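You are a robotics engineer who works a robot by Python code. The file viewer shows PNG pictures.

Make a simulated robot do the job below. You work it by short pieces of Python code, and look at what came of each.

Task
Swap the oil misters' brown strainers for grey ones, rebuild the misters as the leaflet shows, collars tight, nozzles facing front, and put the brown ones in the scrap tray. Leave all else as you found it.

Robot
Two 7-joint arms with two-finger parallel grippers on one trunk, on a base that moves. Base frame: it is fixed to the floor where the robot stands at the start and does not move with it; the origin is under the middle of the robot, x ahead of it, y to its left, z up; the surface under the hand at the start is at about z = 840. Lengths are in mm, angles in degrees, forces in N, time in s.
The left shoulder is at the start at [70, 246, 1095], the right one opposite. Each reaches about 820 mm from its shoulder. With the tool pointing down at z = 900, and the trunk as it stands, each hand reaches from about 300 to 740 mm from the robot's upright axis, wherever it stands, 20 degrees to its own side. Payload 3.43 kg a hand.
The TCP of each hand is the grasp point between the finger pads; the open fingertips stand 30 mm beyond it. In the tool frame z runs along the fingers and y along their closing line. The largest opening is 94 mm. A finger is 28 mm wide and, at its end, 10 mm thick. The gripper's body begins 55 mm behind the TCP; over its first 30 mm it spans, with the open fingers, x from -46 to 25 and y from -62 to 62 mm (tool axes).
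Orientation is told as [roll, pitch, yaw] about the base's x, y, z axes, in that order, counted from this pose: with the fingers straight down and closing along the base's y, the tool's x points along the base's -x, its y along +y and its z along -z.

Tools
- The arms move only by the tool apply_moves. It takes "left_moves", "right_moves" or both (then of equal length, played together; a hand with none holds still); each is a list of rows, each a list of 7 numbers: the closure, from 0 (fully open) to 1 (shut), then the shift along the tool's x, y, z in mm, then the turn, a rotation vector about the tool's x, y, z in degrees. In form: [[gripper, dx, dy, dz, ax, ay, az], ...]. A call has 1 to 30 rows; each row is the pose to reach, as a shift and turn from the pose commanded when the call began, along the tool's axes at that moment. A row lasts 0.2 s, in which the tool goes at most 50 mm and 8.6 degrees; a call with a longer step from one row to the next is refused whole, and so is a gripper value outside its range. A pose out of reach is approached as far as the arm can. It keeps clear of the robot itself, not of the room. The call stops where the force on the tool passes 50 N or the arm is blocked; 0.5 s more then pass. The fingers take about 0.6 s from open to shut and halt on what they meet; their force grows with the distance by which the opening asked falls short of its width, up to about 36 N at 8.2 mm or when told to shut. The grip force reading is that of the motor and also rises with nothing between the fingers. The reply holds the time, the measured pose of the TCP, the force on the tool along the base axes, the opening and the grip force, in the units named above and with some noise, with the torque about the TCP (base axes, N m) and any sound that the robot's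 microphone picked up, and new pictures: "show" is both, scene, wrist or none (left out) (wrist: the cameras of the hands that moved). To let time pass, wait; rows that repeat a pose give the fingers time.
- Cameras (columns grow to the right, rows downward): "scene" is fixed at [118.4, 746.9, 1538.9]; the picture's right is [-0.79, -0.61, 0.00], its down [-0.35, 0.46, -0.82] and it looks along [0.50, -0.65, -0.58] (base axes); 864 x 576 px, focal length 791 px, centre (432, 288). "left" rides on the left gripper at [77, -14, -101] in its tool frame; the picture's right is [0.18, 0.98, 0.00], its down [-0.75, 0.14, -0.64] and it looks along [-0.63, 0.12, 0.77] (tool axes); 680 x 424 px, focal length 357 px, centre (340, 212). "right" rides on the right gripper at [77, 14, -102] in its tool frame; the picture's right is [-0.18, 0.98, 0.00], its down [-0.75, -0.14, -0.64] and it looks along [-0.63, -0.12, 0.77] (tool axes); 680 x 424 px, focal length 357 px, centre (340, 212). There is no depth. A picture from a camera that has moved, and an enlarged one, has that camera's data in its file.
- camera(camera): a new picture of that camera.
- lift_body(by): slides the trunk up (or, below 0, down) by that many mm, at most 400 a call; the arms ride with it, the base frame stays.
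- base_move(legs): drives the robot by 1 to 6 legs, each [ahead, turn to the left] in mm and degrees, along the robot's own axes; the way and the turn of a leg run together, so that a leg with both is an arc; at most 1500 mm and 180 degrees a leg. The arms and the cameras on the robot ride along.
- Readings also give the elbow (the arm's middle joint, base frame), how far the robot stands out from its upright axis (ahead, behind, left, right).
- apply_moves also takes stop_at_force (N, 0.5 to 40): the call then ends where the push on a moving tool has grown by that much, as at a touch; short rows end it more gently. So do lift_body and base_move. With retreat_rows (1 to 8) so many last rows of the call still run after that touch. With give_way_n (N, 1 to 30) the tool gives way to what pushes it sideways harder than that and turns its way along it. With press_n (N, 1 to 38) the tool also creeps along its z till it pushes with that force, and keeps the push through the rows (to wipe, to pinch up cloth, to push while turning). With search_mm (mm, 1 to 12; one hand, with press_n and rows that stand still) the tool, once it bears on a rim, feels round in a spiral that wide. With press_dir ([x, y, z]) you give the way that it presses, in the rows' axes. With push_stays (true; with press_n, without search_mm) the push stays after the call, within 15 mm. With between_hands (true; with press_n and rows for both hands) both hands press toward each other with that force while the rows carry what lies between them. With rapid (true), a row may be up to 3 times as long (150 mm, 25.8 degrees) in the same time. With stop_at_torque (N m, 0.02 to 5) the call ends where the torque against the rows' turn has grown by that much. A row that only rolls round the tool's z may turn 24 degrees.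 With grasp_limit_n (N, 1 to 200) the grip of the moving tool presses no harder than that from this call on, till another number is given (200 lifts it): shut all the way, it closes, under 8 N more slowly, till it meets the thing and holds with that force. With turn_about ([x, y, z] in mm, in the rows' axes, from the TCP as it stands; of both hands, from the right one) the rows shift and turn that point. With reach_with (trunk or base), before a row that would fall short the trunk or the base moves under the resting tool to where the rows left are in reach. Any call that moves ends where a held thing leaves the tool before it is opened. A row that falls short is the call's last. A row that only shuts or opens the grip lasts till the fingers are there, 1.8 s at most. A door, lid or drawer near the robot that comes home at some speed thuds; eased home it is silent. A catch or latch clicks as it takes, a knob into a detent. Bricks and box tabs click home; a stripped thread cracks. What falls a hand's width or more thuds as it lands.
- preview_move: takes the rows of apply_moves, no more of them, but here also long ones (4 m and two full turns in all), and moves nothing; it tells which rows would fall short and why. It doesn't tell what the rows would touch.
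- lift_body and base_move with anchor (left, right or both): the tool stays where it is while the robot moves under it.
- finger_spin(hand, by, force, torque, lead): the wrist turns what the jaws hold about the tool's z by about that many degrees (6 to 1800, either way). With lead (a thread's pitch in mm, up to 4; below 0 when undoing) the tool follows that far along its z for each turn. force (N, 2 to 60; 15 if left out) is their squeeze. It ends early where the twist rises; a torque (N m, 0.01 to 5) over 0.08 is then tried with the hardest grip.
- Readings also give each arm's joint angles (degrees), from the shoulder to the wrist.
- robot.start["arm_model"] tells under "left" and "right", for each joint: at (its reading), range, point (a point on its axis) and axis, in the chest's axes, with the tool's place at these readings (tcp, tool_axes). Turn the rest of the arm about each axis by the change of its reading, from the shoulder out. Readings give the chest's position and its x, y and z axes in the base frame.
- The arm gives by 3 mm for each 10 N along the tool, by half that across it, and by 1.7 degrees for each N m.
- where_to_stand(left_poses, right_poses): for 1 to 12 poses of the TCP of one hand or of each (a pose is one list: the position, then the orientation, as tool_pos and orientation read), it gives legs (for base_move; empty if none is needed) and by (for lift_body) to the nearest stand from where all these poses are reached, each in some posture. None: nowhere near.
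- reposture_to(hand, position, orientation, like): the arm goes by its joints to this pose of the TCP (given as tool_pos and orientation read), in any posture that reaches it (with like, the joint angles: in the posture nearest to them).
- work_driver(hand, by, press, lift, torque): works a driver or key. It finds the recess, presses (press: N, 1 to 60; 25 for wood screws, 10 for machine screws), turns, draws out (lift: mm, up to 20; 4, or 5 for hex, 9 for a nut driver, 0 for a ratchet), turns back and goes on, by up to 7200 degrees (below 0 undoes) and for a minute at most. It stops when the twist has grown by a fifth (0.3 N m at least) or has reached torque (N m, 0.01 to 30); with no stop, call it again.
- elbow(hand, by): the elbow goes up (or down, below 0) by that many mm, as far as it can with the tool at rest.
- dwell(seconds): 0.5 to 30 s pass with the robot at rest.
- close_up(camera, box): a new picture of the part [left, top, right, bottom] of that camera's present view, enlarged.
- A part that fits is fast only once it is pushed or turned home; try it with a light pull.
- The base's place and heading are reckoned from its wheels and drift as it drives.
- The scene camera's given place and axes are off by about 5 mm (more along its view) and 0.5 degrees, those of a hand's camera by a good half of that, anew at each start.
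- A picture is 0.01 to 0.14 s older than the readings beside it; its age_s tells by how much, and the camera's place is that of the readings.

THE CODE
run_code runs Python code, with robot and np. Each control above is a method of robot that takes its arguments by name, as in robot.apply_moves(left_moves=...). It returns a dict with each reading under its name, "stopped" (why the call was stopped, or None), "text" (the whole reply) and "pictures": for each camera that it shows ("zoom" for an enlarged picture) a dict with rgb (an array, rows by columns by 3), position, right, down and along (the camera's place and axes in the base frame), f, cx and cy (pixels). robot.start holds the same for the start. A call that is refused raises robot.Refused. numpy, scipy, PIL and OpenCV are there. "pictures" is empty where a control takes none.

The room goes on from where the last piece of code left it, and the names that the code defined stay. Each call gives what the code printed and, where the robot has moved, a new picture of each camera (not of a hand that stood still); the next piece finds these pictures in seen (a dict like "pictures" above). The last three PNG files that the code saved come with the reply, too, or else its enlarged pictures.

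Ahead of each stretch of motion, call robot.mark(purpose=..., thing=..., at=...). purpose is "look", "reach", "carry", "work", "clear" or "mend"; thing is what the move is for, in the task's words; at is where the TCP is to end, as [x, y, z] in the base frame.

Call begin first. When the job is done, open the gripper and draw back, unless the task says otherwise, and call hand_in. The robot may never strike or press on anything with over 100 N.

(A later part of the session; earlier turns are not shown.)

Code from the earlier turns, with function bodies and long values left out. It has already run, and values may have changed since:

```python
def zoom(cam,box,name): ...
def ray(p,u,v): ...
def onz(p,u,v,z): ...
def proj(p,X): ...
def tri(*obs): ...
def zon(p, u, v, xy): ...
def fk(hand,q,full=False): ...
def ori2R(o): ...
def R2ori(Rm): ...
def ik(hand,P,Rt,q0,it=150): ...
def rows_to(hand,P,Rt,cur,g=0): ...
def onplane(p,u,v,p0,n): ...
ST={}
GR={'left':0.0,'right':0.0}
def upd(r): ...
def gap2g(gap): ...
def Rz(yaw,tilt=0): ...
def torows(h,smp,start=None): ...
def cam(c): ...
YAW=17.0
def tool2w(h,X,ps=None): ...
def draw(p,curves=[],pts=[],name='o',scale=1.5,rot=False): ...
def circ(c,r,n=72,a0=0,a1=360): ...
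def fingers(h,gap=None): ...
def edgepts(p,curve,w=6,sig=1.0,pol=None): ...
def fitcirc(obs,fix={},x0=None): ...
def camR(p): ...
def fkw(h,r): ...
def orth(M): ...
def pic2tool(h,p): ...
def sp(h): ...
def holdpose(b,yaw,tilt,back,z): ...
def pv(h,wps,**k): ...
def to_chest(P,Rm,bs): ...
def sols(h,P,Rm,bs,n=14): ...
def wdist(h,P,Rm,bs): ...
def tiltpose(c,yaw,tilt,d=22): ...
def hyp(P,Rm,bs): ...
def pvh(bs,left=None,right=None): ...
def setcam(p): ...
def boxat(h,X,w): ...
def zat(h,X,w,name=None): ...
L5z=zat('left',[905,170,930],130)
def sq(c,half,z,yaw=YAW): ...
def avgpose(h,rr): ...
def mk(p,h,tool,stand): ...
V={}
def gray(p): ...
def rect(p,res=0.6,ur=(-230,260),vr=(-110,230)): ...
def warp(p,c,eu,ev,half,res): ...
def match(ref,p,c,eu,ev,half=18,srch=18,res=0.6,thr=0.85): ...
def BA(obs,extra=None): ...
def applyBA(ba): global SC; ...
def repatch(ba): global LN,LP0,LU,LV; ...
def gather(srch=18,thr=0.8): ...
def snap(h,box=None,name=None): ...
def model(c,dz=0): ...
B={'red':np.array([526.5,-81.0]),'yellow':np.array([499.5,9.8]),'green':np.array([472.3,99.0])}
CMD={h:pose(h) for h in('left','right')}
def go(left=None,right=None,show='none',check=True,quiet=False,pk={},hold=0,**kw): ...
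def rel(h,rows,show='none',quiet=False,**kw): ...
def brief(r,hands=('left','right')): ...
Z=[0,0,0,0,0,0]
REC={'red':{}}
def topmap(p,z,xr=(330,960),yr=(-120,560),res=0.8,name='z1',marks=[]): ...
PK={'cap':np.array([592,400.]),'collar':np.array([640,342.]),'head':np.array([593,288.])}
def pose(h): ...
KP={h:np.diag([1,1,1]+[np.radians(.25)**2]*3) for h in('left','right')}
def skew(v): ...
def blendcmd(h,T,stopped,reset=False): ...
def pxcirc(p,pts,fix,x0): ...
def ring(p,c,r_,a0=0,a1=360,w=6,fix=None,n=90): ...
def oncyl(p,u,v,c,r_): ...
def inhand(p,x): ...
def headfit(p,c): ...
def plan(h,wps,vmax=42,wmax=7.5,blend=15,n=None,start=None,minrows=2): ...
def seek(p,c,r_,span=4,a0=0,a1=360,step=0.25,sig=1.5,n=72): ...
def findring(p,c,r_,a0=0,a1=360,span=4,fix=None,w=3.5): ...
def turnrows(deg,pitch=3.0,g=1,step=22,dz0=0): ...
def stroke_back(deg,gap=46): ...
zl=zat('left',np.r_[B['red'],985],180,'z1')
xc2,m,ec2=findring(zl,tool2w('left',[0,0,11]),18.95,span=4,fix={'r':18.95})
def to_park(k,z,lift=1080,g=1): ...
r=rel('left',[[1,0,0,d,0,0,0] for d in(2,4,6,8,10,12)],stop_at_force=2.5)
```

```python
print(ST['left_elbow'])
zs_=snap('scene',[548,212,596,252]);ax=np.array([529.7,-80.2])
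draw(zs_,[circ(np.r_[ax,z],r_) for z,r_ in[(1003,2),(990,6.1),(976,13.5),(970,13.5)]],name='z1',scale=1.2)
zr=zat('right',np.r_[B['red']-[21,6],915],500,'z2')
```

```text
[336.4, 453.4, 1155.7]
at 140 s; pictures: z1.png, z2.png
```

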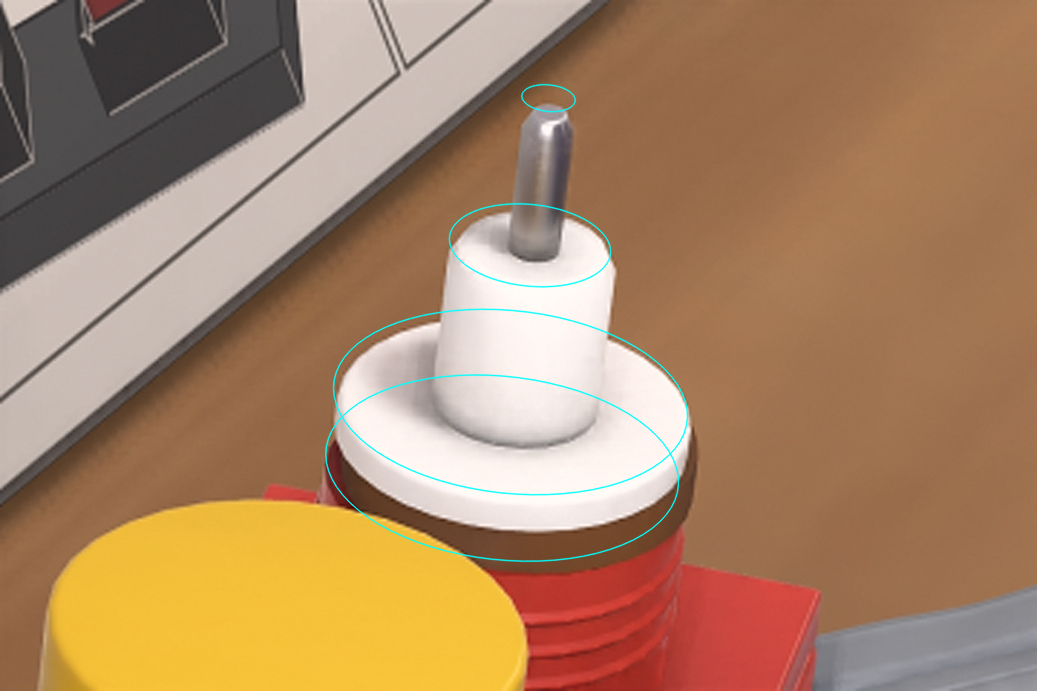

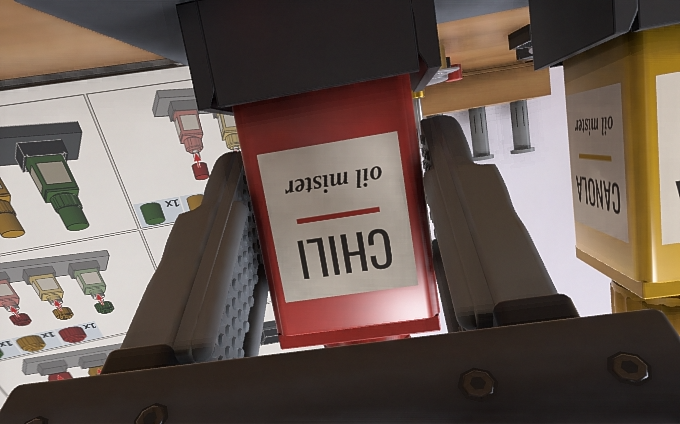

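```python
class Seq:
    def __init__(s,h): s.h=h;s.smp=[];s.cur=CMD[h];s.g=GR[h]
    def mv(s,*wps,**k):
        old=GR[s.h];GR[s.h]=s.g;s.smp+=plan(s.h,list(wps),start=s.cur,**k);GR[s.h]=old
        s.cur=(np.array(wps[-1][0],float),wps[-1][1]);s.g=wps[-1][2];return s
    def grip(s,g,n=2): s.smp+=[(*s.cur,g)]*n;s.g=g;return s
    def wait(s,n): return s.grip(s.g,n)
def play(*seqs,check=True,quiet=False,**kw):
    n=max(len(s.smp) for s in seqs);assert n<=30,[len(s.smp) for s in seqs]
    a={s.h+'_moves':torows(s.h,s.smp+[s.smp[-1]]*(n-len(s.smp)),CMD[s.h]) for s in seqs}
    if check:
        t=robot.preview_move(**a)['text']
        if t.strip()!='every row is in reach': print('PREVIEW',t);raise Exception('not in reach')
    r=robot.apply_moves(**a,show='none',**kw);upd(r)
    for s in seqs: GR[s.h]=s.g;blendcmd(s.h,s.cur,r['stopped'])
    if not quiet: brief(r,[s.h for s in seqs]);print('  elbows',ST['left_elbow'],ST['right_elbow'])
    return r
CMD['right']=pose('right');print(CMD['right'][0],REC['red']['hold'][0])
DIR=np.array([np.cos(np.radians(YAW)),np.sin(np.radians(YAW)),0]);SIDE=np.array([-DIR[1],DIR[0],0]);RH=Rz(YAW,62)
B['red']=np.array([528.3,-80.5])
g=gap2g(48);p,_=CMD['left']
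L=Seq('left').grip(g).mv((np.r_[p[:2],935],Rz(YAW),g),([610,230,1060],Rz(-25),gap2g(60)),([560,85,1130],Rz(-95),gap2g(70)))
Ph=REC['red']['hold'][0]+[0.5,0.2,0.3]
R=Seq('right').mv((Ph,RH,1)).grip(gap2g(60)).mv((np.r_[B['red'],1004]-22*DIR,RH,gap2g(60)),vmax=25).grip(gap2g(36),1)
robot.mark(purpose='reach',thing='red mister pump',at=R.cur[0].tolist())
r=play(L,R)
V['R12']=snap('right');V['L12']=snap('left')
zr=zat('right',np.r_[B['red'],978],150);zl=zat('left',np.r_[B['red'],980],114)
mdl=lambda ax,dz=0:[circ(np.r_[ax,z+dz],r_) for z,r_ in[(1000,2),(987,6.1),(973,13.3),(966.5,13.5)]]
draw(zr,mdl(B['red'])+fingers('right'),name='z1',rot=True);draw(zl,mdl(B['red']),name='z2')
```

```text
[507.4  -87.15 920.04] [506.73 -86.94 917.43]
t 144.9 stopped: None
  left [559.9, 85.0, 1132.1] [0.3, 0.0, -95.0] F [-0.9, 0.1, -0.1] T [0.01, 0.0, -0.01] gap 69.2 0.0 q [144, 46, 56, 94, -14, -120, 5]
  right [508.1, -85.6, 1005.1] [0.0, -61.9, 17.0] F [0.0, 0.2, -0.4] T [-0.02, 0.03, 0.01] gap 36.5 0.0 q [136, 14, 51, 122, -138, -43, 128]
  elbows [368.5, 354.2, 1262.2] [186.6, -355.8, 1290.0]
at 145 s; pictures: scene, right, left, z1.png, z2.png
```

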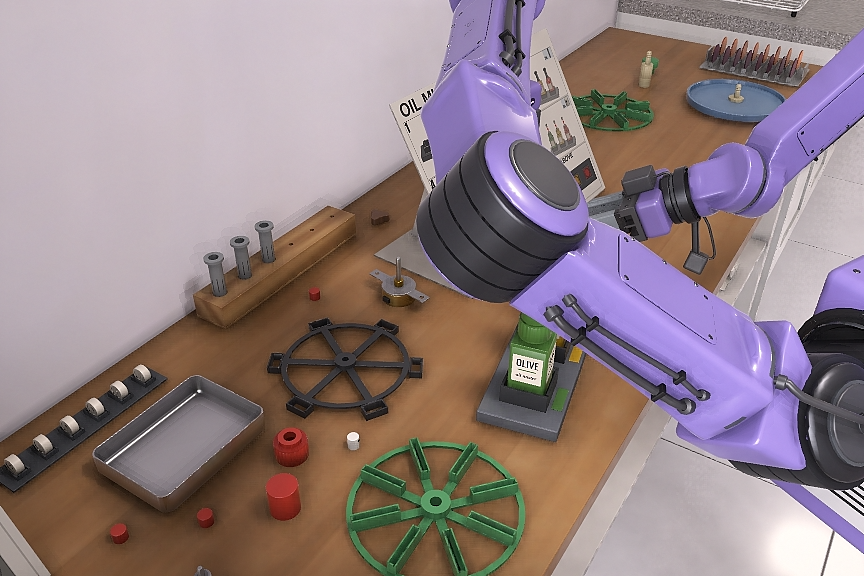

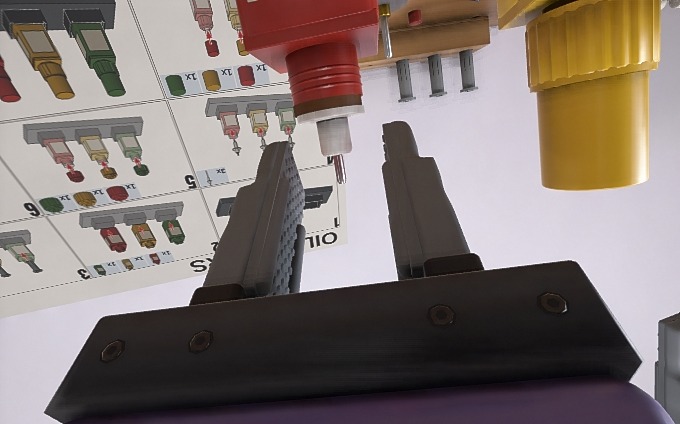

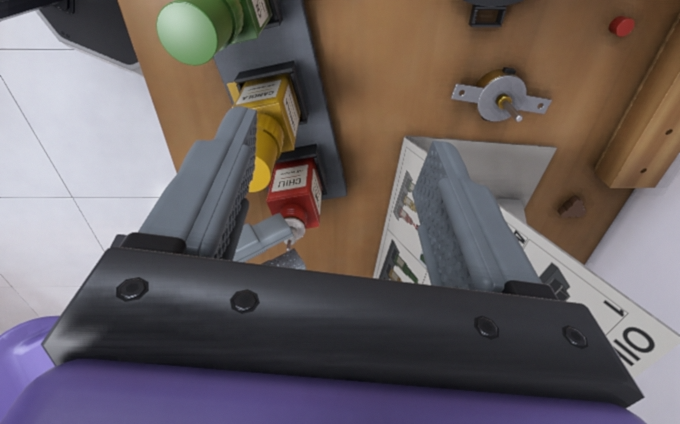

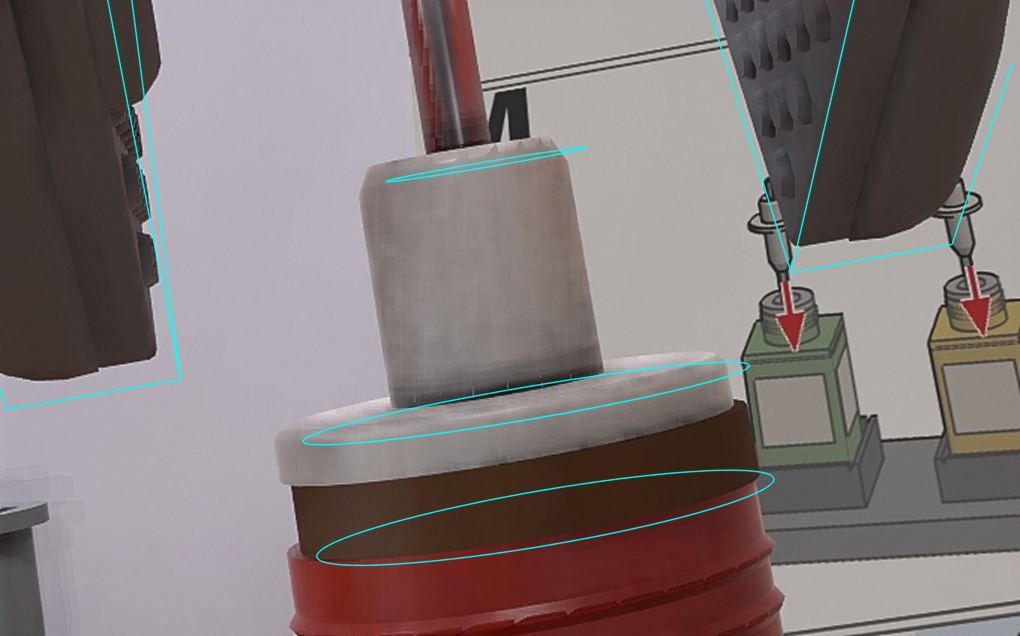

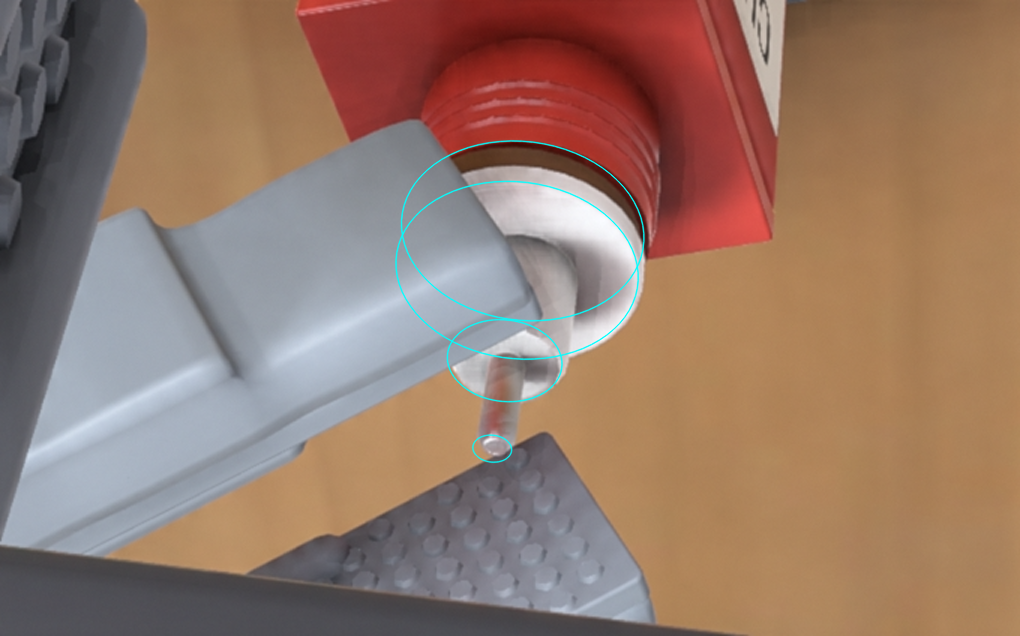

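```python
pax=np.r_[B['red'],0]+1.1*SIDE
P=pax-17*DIR+[0,0,1000.3]
robot.mark(purpose='reach',thing='red mister pump',at=P.tolist())
r=play(Seq('right').mv((P,RH,gap2g(24)),vmax=4))
zr=zat('right',np.r_[B['red'],978],150);draw(zr,mdl(pax[:2])+fingers('right'),name='z1',rot=True)
r=rel('right',[[1]+Z],grasp_limit_n=20)
REC['red']['pump']=pose('right');REC['red']['pumppic']=zr=zat('right',np.r_[B['red'],978],150);draw(zr,[],name='z2',rot=True)
robot.mark(purpose='carry',thing='red mister pump',at=(P+[0,0,12]).tolist())
r=play(Seq('right').mv((CMD['right'][0]+[0,0,12],CMD['right'][1],1),vmax=5),stop_at_force=6)
zr=zat('right',np.r_[B['red'],978],200);draw(zr,[],name='z3',rot=True)
```

```text
t 145.8 stopped: None
  right [511.0, -85.0, 1000.0] [0.2, -62.4, 16.6] F [-0.5, -0.6, 0.1] T [-0.03, -0.01, 0.01] gap 24.6 0.0 q [135, 14, 51, 121, -139, -44, 129]
  elbows [368.5, 354.2, 1262.2] [195.0, -357.8, 1283.1]
t 147.3 stopped: None
  right [511.5, -86.4, 999.9] [0.2, -62.4, 16.5] F [-0.7, 0.6, 0.2] T [0.02, -0.01, 0.01] gap 11.5 15.8 q [134, 14, 51, 121, -140, -44, 129]
t 149.0 stopped: None
  right [512.5, -84.5, 1012.3] [0.3, -62.4, 16.6] F [-0.2, -0.5, 1.2] T [0.0, 0.03, 0.0] gap 11.4 21.1 q [136, 14, 52, 121, -137, -42, 128]
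  elbows [368.5, 354.2, 1262.2] [188.2, -356.7, 1289.7]
at 149 s; pictures: scene, right, z1.png, z2.png, z3.png
```

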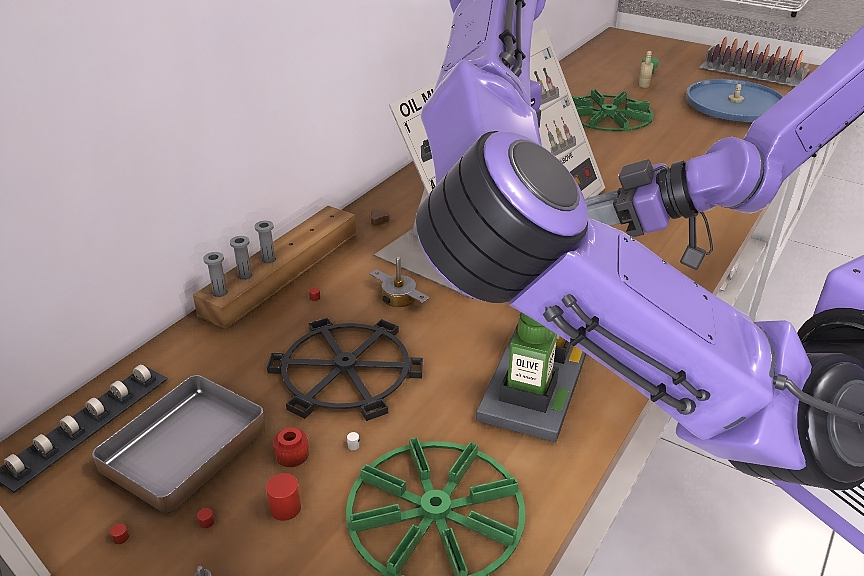

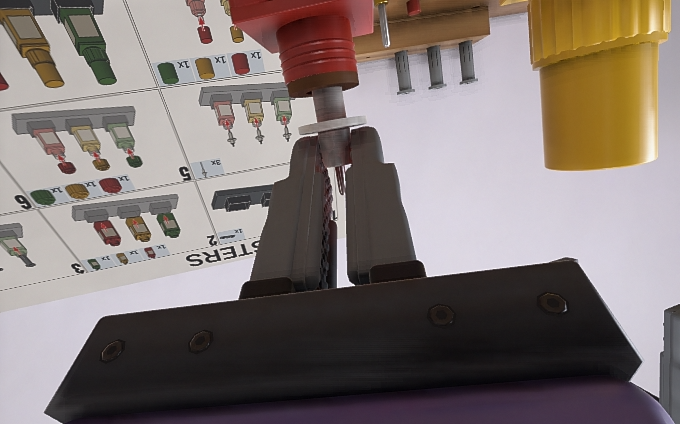

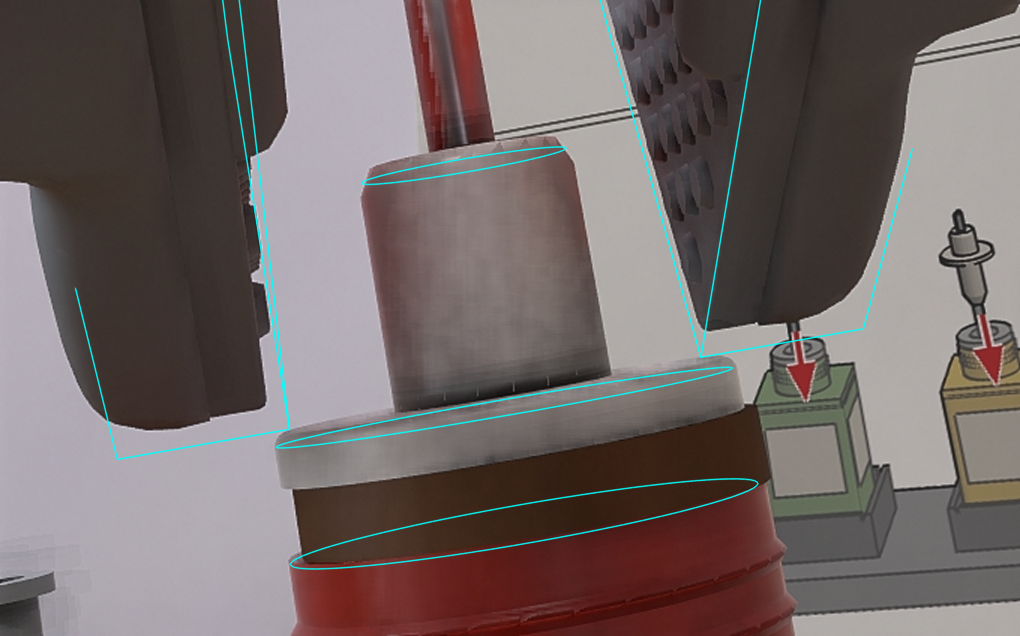

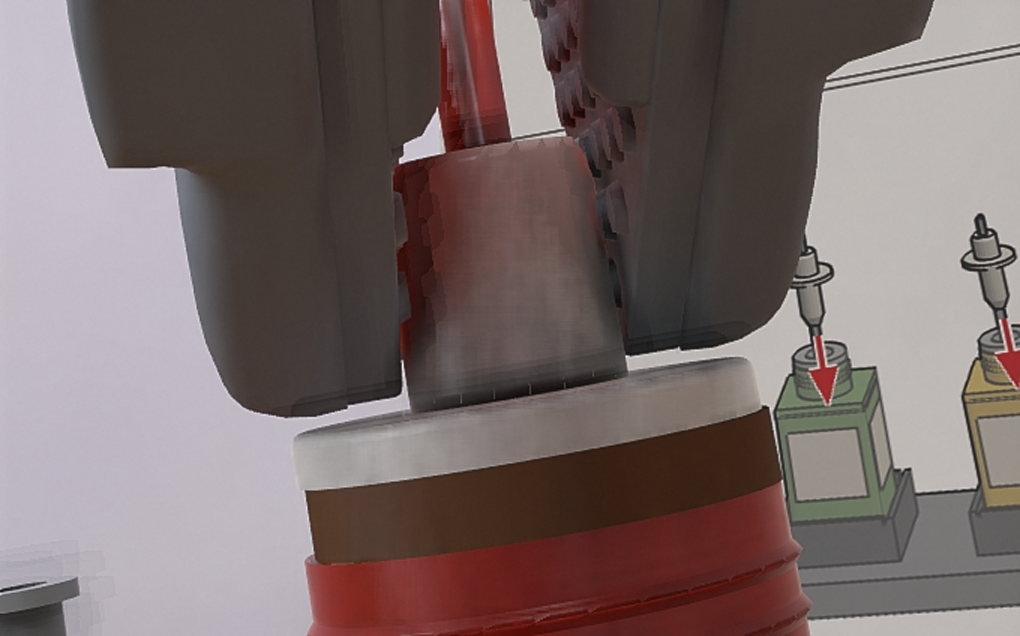

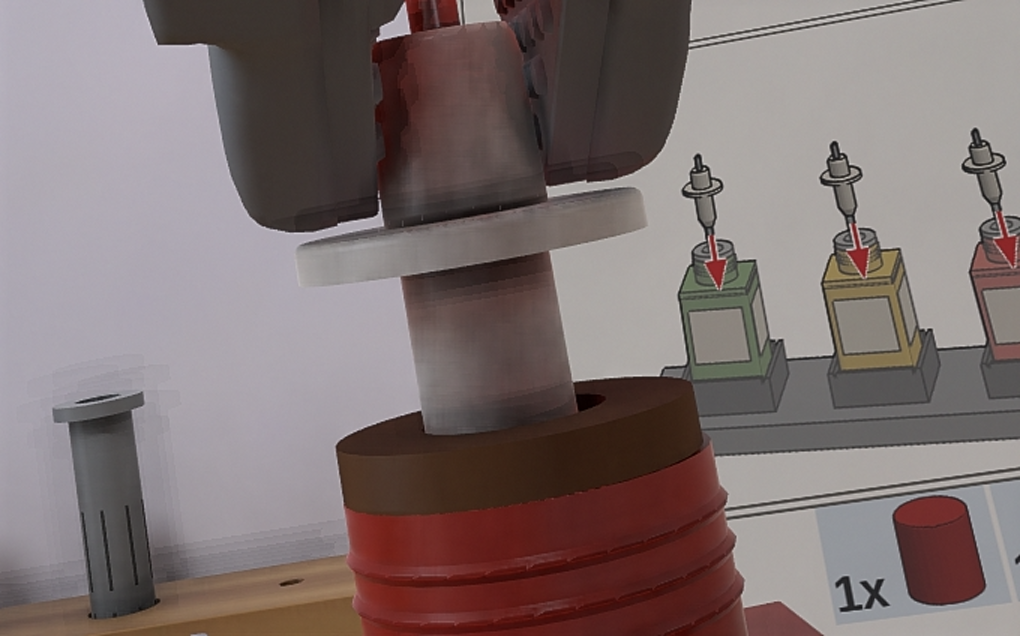

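```python
Pp=np.r_[REC['red']['pump'][0][:2]+[0.3,0.5],0]
robot.mark(purpose='carry',thing='red mister pump',at=(Pp+[0,0,1105]).tolist())
r=play(Seq('right').mv((Pp+[0,0,1030],RH,1),(Pp+[0,0,1105],RH,1),vmax=22))
zl=zat('left',np.r_[B['red'],990],160,'z1')
def tipof(): return tool2w('right',[0,0,0])
```

```text
t 150.7 stopped: None
  right [511.7, -87.1, 1105.1] [-0.1, -61.7, 17.6] F [0.4, 0.3, -0.4] T [0.01, 0.01, -0.01] gap 11.4 21.4 q [156, 12, 48, 118, -119, -24, 113]
  elbows [371.2, 354.7, 1262.2] [119.2, -318.8, 1351.7]
at 151 s; pictures: scene, right, z1.png
```

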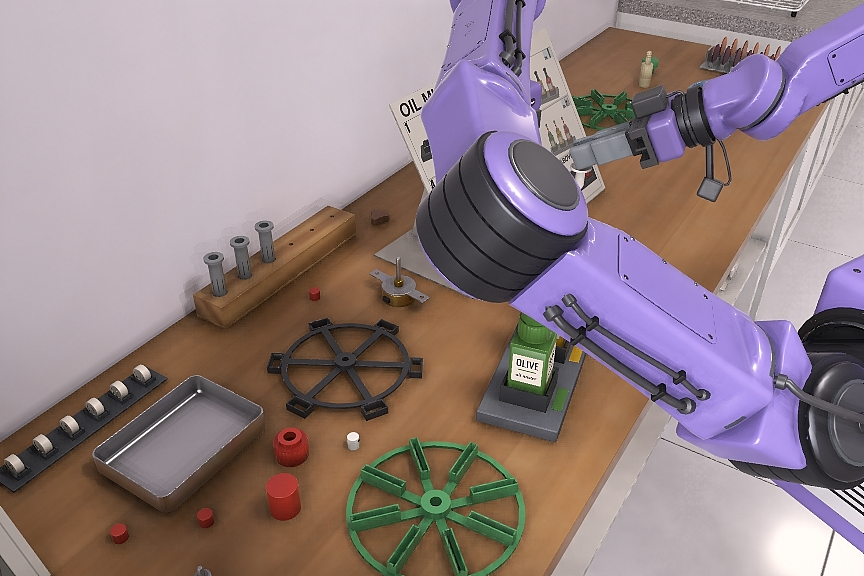

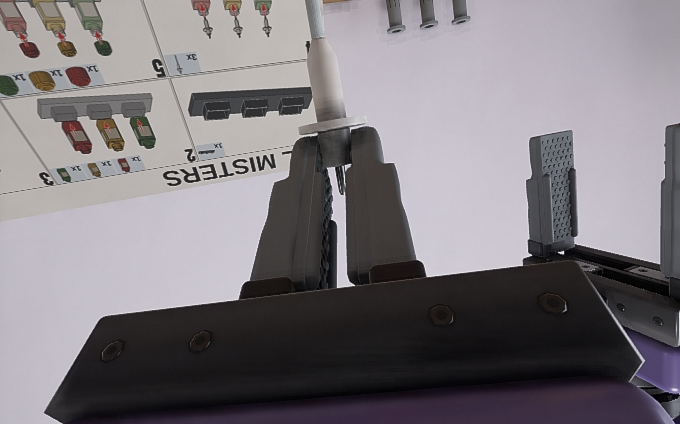

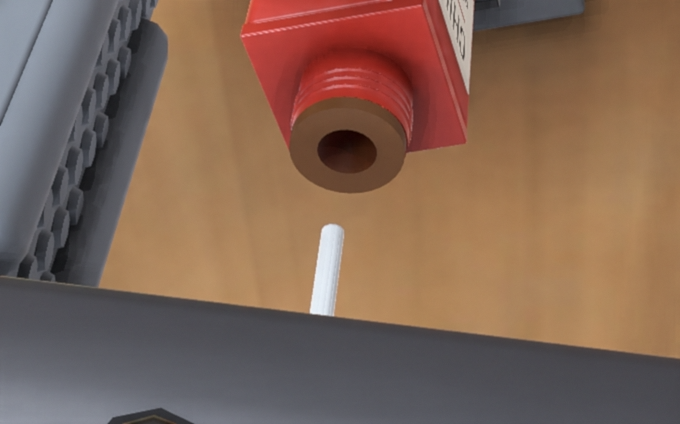

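```python
print('tip',zon(zl,333,228,pax[:2]))
xs,m,e=findring(zl,np.r_[B['red'],970.5],13.5);print('brown',xs,m)
REC['red']['pump_up']=pose('right')
def rwait(b): return np.r_[B[b],1005]-40*DIR-140*SIDE-17*np.array([np.cos(np.radians(45)),np.sin(np.radians(45)),0]),Rz(45,62)
Pw,Rw=rwait('red')
R=Seq('right').mv((Pw+[0,0,100]+30*SIDE,Rz(38,62),1),(Pw,Rw,1))
YS=-73
L=Seq('left').wait(3).mv((np.r_[B['red']+[3,25],1085],Rz(YS-4),gap2g(42)),(np.r_[B['red'],1050],Rz(YS),gap2g(38)),(np.r_[B['red'],1012],Rz(YS),gap2g(38)),vmax=36)
robot.mark(purpose='reach',thing='brown strainer of the red mister',at=L.cur[0].tolist())
r=play(L,R)
V['R13']=snap('right');V['L13']=snap('left')
zl=zat('left',np.r_[B['red'],972],150);zr=zat('right',np.r_[B['red'],975],114)
xs,m,e=findring(zl,np.r_[B['red'],970.5],13.5);print('brown',xs,m,inhand(zl,xs))
draw(zl,[circ(xs[:3],xs[3])]+fingers('left'),name='z1');draw(zr,[circ(xs[:3],xs[3]),circ(xs[:3]-[0,0,4],xs[3])]+fingers('left'),name='z2',rot=True)
```

```text
tip [527.78 -79.43 996.26]
brown [528.44 -80.11 970.5   13.48] 0.010258065740714528
t 153.7 stopped: None
  left [528.8, -82.6, 1013.3] [0.1, 0.3, -72.7] F [-0.6, -0.8, -0.6] T [0.01, -0.01, 0.03] gap 37.8 0.1 q [130, 21, 56, 90, -24, -91, 27]
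  right [521.0, -239.9, 1005.9] [-0.1, -62.1, 45.2] F [-0.5, 0.7, 0.0] T [-0.04, 0.03, -0.01] gap 11.4 21.2 q [139, 33, 28, 108, -140, 25, 61]
  elbows [408.9, 222.1, 1267.5] [126.1, -440.8, 1268.7]
brown [527.82 -79.84 970.5   13.49] 0.024412215876179033 [ 2.86 -0.42 42.58]
at 154 s; pictures: scene, right, left, z1.png, z2.png
```

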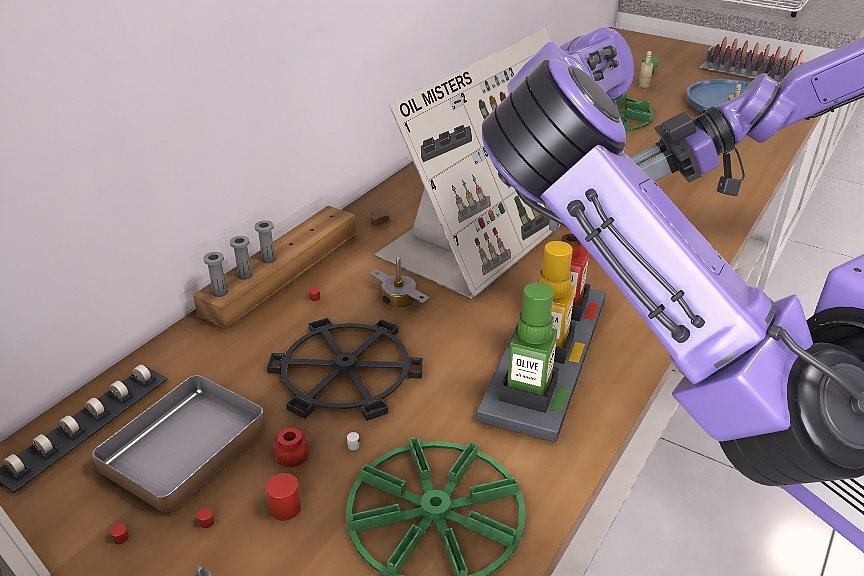

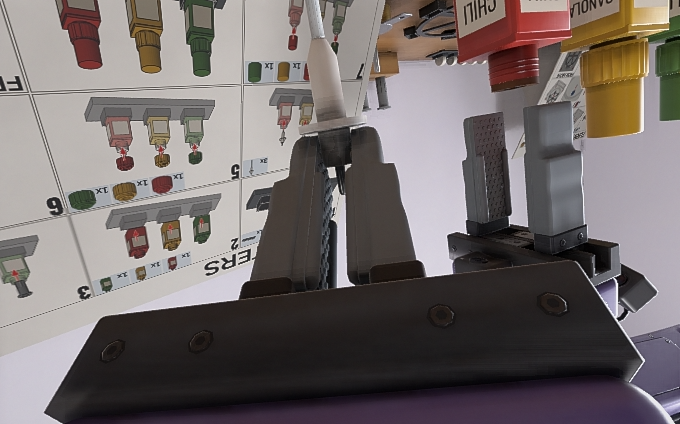

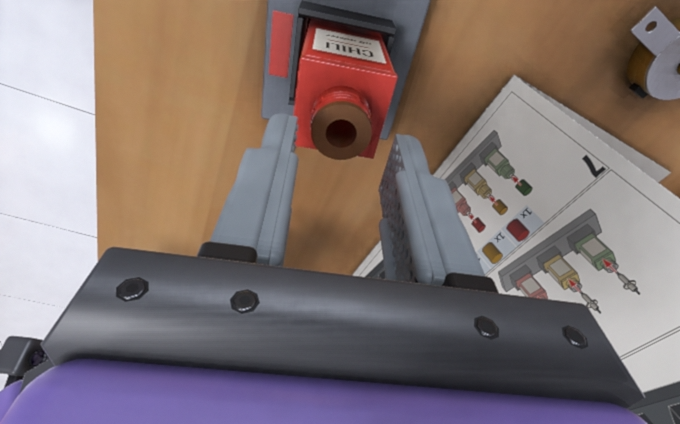

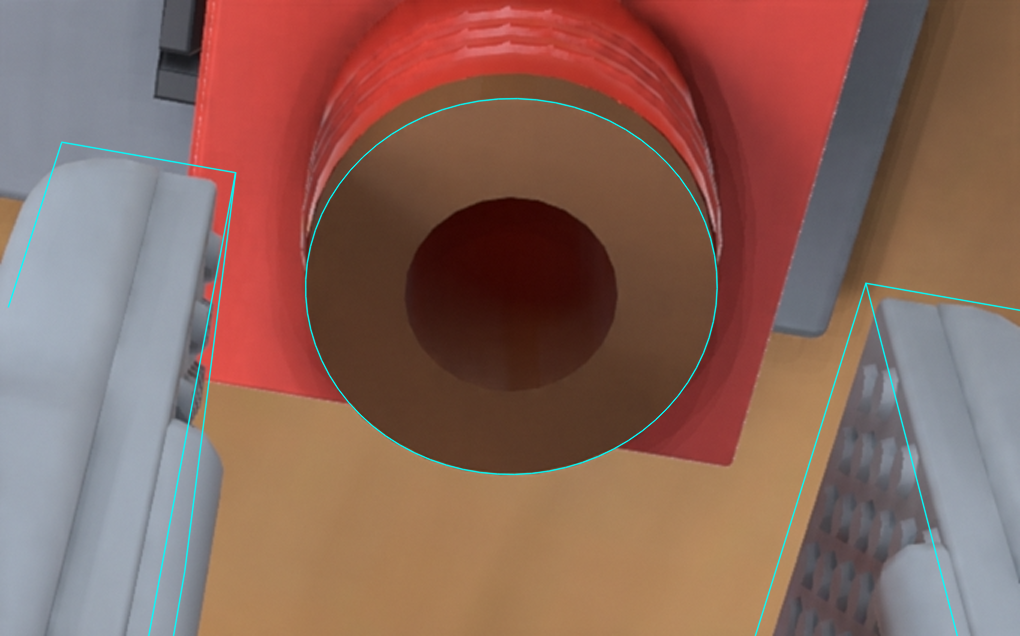

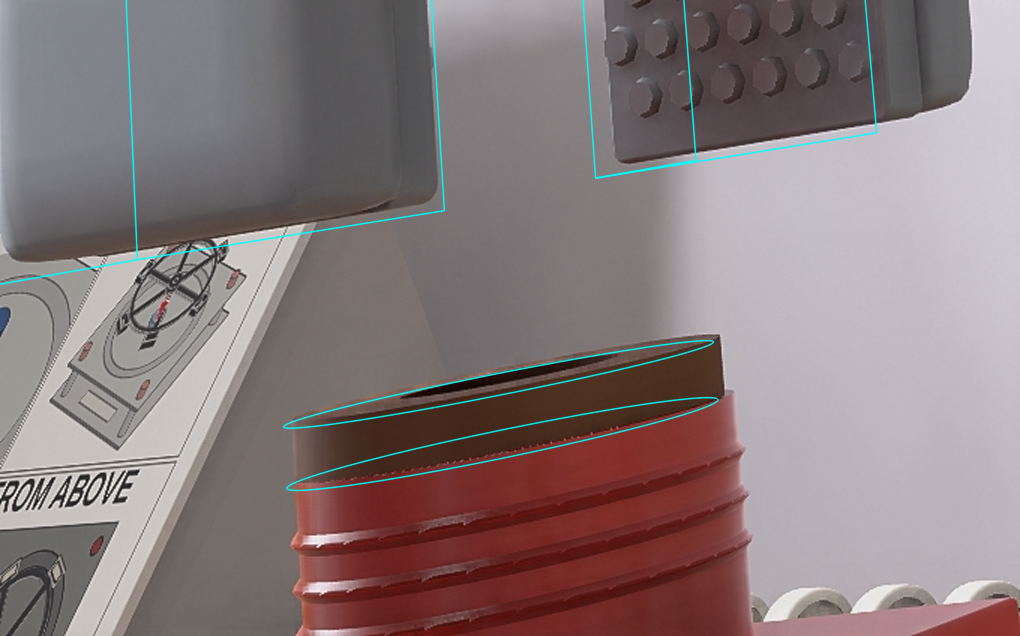

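```python
def nudge(h,target,g=None,vmax=8,**kw):
    """move so that the measured pose (not the command) shifts to target"""
    P,_=pose(h);return play(Seq(h).mv((CMD[h][0]+np.array(target)-P,CMD[h][1],GR[h] if g is None else g),vmax=vmax),**kw)
B['red']=np.array([528.1,-80.1])
print(pose('left')[0],CMD['left'][0])
robot.mark(purpose='reach',thing='brown strainer of the red mister',at=[*B['red'],997])
r=play(Seq('left').mv((np.r_[B['red']+[0,0.8],996.6],Rz(YS),gap2g(34)),vmax=8))
zl=zat('left',np.r_[B['red'],972],150);zr=zat('right',np.r_[B['red'],975],114)
xs,m,e=findring(zl,np.r_[B['red'],970.5],13.5,fix={'r':13.49});print('brown',xs,m,inhand(zl,xs))
draw(zl,[circ(xs[:3],xs[3])]+fingers('left'),name='z1');draw(zr,fingers('left'),name='z2',rot=True)
```

```text
[ 529.1   -82.64 1013.06] [ 528.83  -81.16 1012.37]
t 154.9 stopped: None
  left [528.9, -78.7, 996.6] [0.1, 0.3, -72.7] F [0.2, 1.1, 1.1] T [0.02, -0.03, -0.01] gap 34.0 0.0 q [130, 22, 55, 92, -27, -88, 26]
  elbows [413.0, 225.7, 1261.7] [126.1, -440.8, 1268.7]
brown [528.85 -79.96 970.45  13.49] 0.0238667837151052 [-1.09  0.41 26.22]
at 155 s; pictures: scene, left, z1.png, z2.png
```

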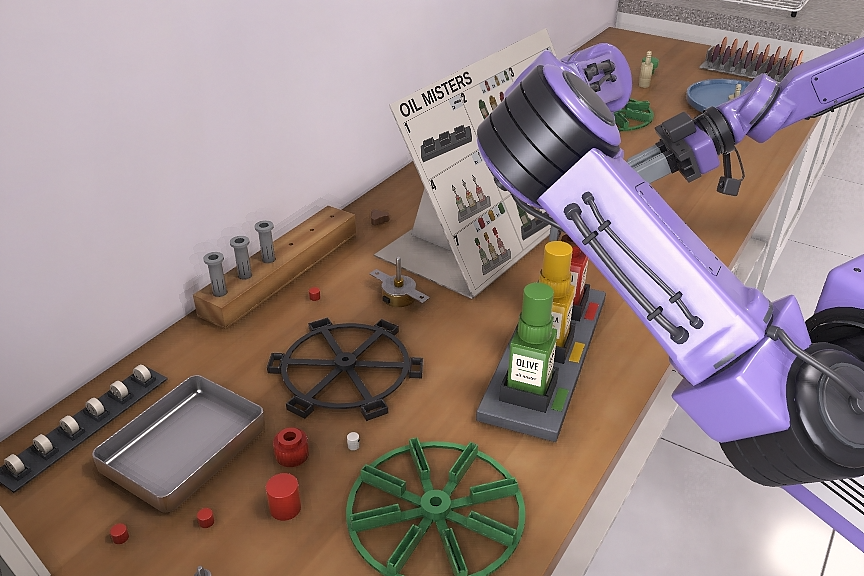

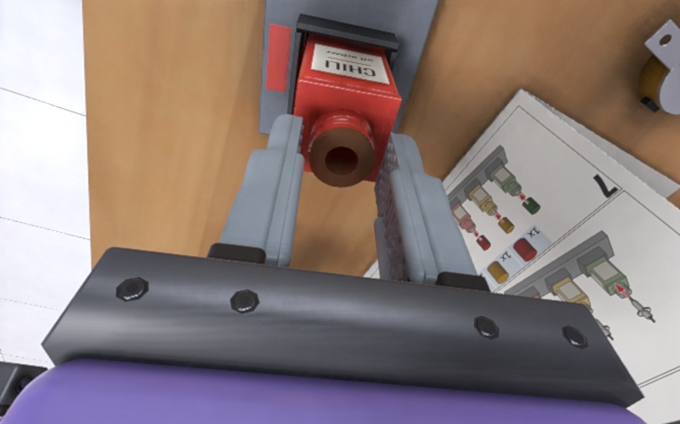

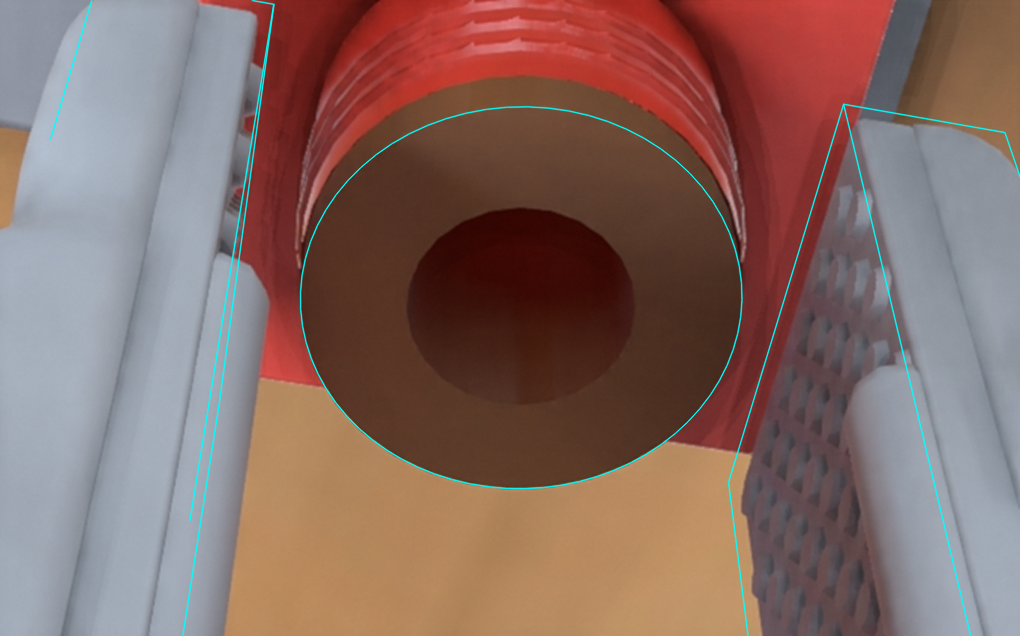

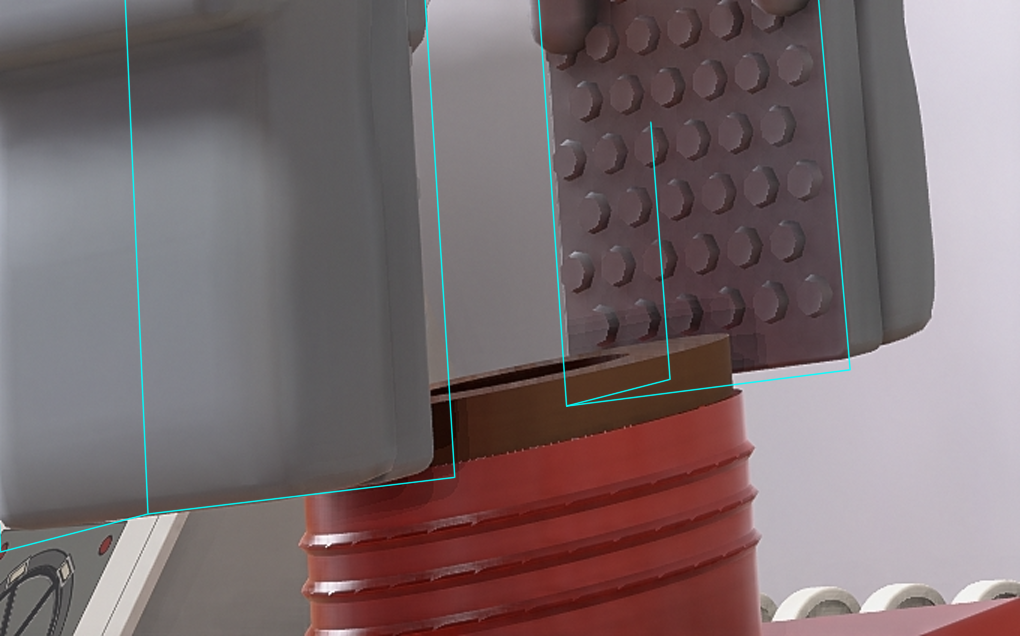

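```python
robot.mark(purpose='carry',thing='brown strainer of the red mister',at=[*B['red'],1007])
r=rel('left',[[1]+Z],grasp_limit_n=14)
r=rel('left',[[1,0,0,-d,0,0,0] for d in(3,7,10)])
zr=zat('right',np.r_[B['red'],965],200);draw(zr,[],name='z2',rot=True)
```

```text
t 155.7 stopped: None
  left [529.3, -79.0, 996.4] [0.1, 0.3, -72.7] F [-0.2, -0.4, 0.0] T [-0.04, 0.01, 0.0] gap 26.2 12.7 q [130, 22, 55, 92, -27, -88, 26]
t 156.8 stopped: None
  left [527.6, -77.5, 1005.4] [0.1, 0.3, -72.7] F [-0.5, -0.4, -0.6] T [0.01, 0.0, -0.03] gap 26.2 11.7 q [131, 22, 55, 92, -25, -90, 26]
at 157 s; pictures: scene, left, z2.png
```

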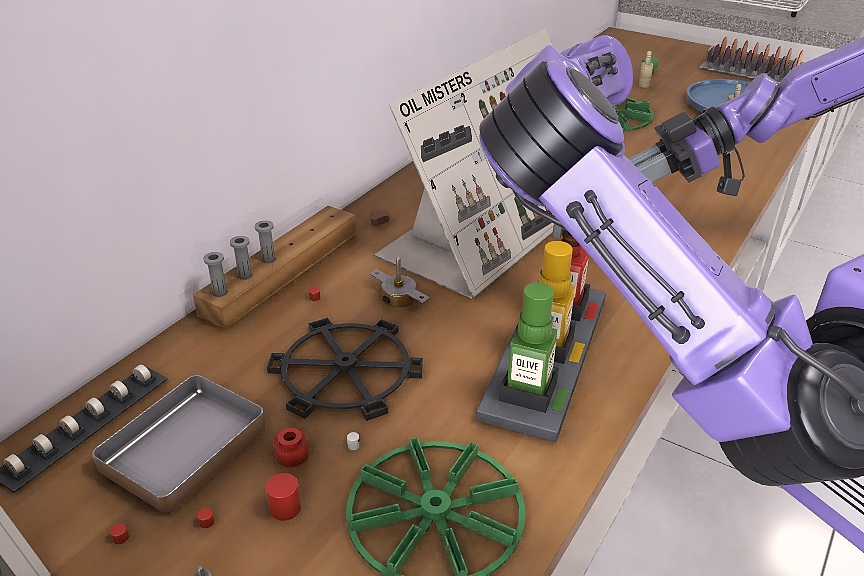

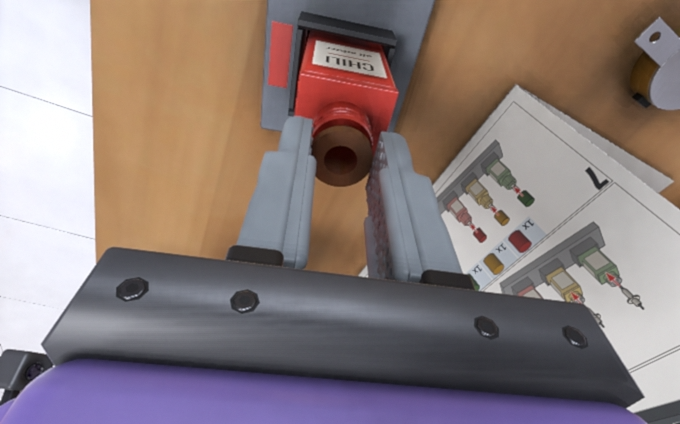

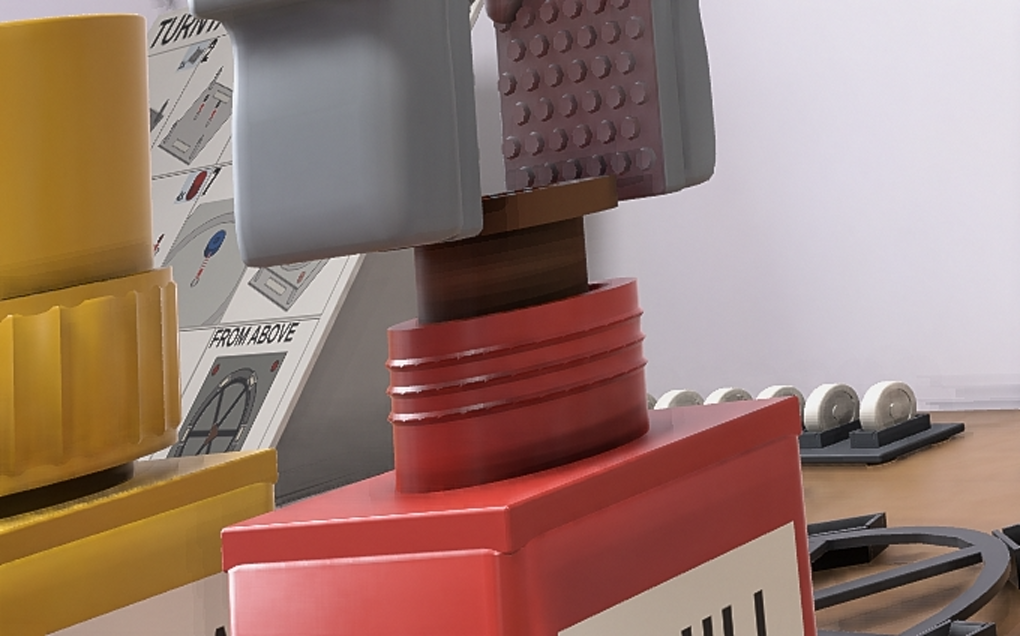

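```python
robot.mark(purpose='carry',thing='brown strainer of the red mister',at=[*B['red'],1105])
Pq=CMD['left'][0].copy();Pq[:2]+=np.array([528.6,-79.2])-pose('left')[0][:2]
r=play(Seq('left').mv((np.r_[Pq[:2],1025],Rz(YS),1),(np.r_[Pq[:2],1105],Rz(YS),1),vmax=22))
zr=zat('right',np.r_[B['red'],1020],330);draw(zr,[circ(tool2w('left',[-1,0.4,26.2+d]),9.2) for d in(60,70,80,90)],name='z2',rot=True)
```

```text
t 158.8 stopped: None
  left [528.6, -79.7, 1103.5] [0.1, 0.4, -72.7] F [-0.8, 0.5, -0.4] T [-0.02, 0.01, 0.02] gap 26.2 11.9 q [138, 19, 57, 82, -11, -104, 28]
  elbows [385.3, 220.8, 1295.5] [126.1, -440.8, 1268.7]
at 159 s; pictures: scene, left, z2.png
```

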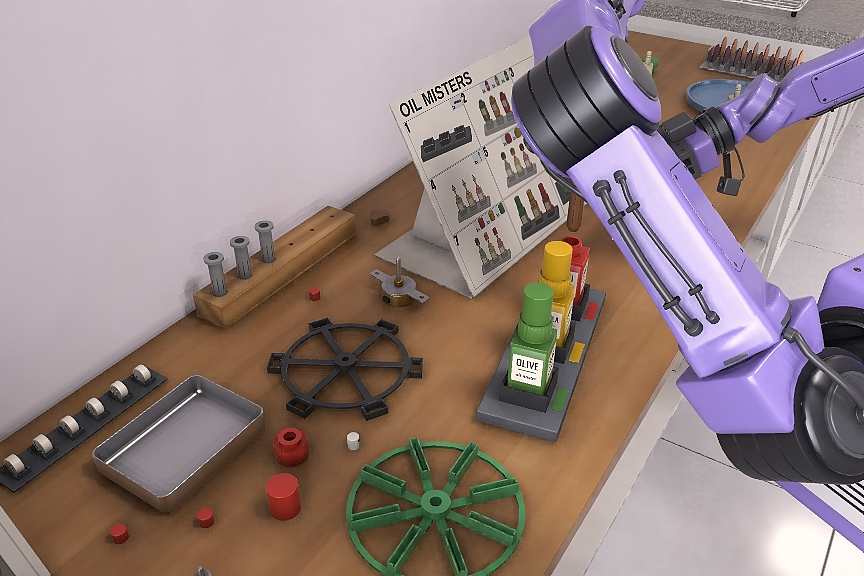

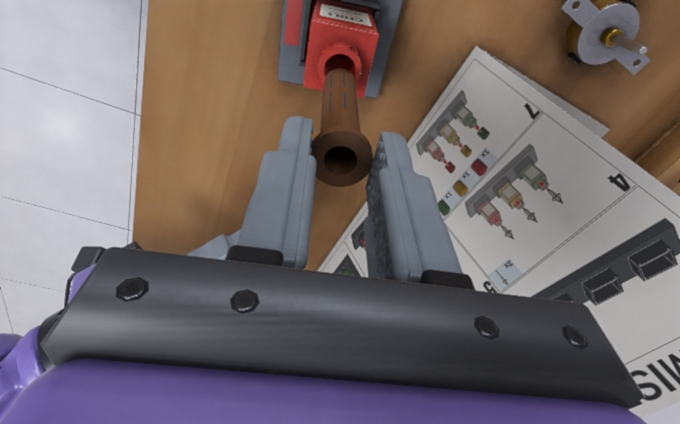

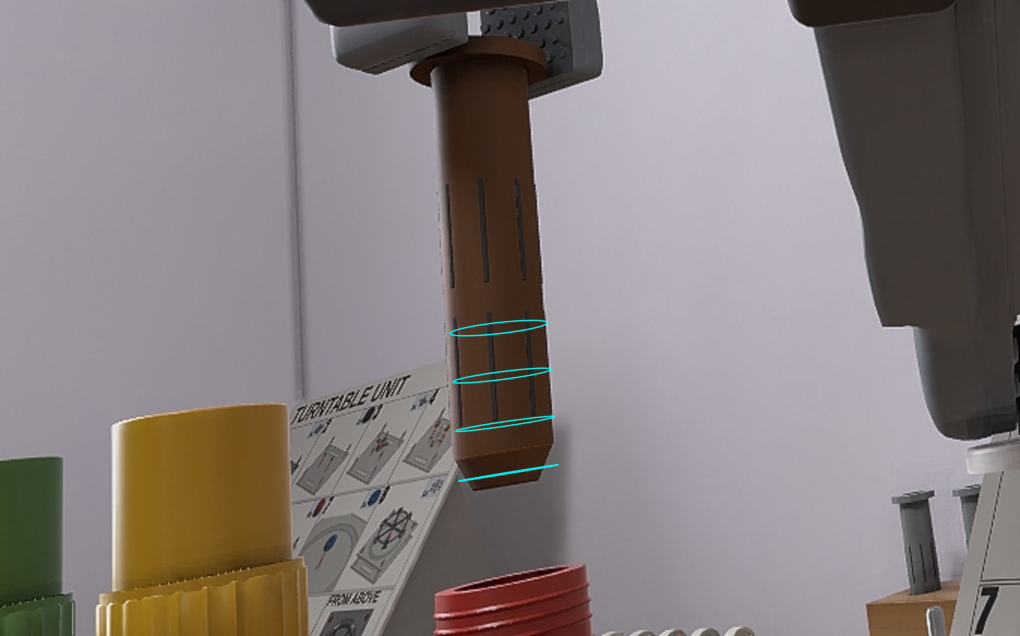

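```python
S_=snap('scene');zt=snap('scene',[70,360,290,520]);L1c=V['L1'];L5c=V['L5'];L0c=V['L0']
print('rim far-right',tri((S_,197,377),(L0c,342,211),(L1c,354,154)))
print('rim near-right',tri((S_,264,409),(L0c,348,153),(L1c,362,78)))
print('rim near-left',tri((S_,164,497),(L0c,451,160),(L1c,481,89)))
print('rim far-left',[onz(S_,93,454,z) for z in(868,872)])
print('leaflet2 corner',onz(L1c,545,117,841),onz(L0c,509,179,841),'leaflet2 left edge up',onplane(L1c,572,260,onz(L1c,545,117,841),[-.866,0,.5]))
print('plate corner',onz(L0c,494,91,845),'post',tri((L0c,527,92),(S_,203,570)),onz(L0c,514,80,845))
setcam(L5z);zs=snap('scene',[190,205,290,300])
GS={}
for n,uv in dict(s1=(501,232),s2=(328,264),s3=(158,295)).items():
    c=onz(L5z,*uv,942);x1,m1,e1=findring(L5z,c,6.7,span=2,fix={'z':942})
    u,v=dict(s1=(213.5,258),s2=(239.5,241.5),s3=(264,226.5))[n];c2=onz(S_,u,v,942);x2,m2,e2=findring(zs,c2,6.7,span=2,fix={'z':942})
    x,m=fitcirc([(L5z,e1),(zs,e2)],{},x1);GS[n]=x[:3];print(n,x,m)
print('wall foot',onz(S_,190,315,841),onz(S_,0,442,841),onz(L5c,500,208,841))
topmap(S_,843,xr=(560,900),yr=(260,600),res=.5)
```

```text
rim far-right (array([804.37, 342.99, 870.72]), [0.8, 1.5, 1.2])
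rim near-right (array([695.29, 330.2 , 871.25]), [0.5, 1.8, 2.0])
rim near-left (array([679.43, 483.72, 871.47]), [0.6, 1.5, 1.2])
rim far-left [array([794.82, 493.74, 868.  ]), array([790.8 , 495.23, 872.  ])]
leaflet2 corner [709.92 606.68 841.  ] [711.04 607.3  841.  ] leaflet2 left edge up [ 815.55  617.43 1023.96]
plate corner [577.47 513.28 845.  ] post (array([555.81, 525.09, 902.23]), [1.4, 1.4]) [558.46 532.94 845.  ]
s1 [909.15 216.83 939.44   6.86] 0.16071865968125598
s2 [913.78 167.11 939.39   6.88] 0.1552362009436452
s3 [918.46 117.32 939.29   6.88] 0.18235128639960108
wall foot [946.89 247.18 841.  ] [924.2  540.17 841.  ] [958.1  338.28 841.  ]
at 159 s; pictures: z1.png
```

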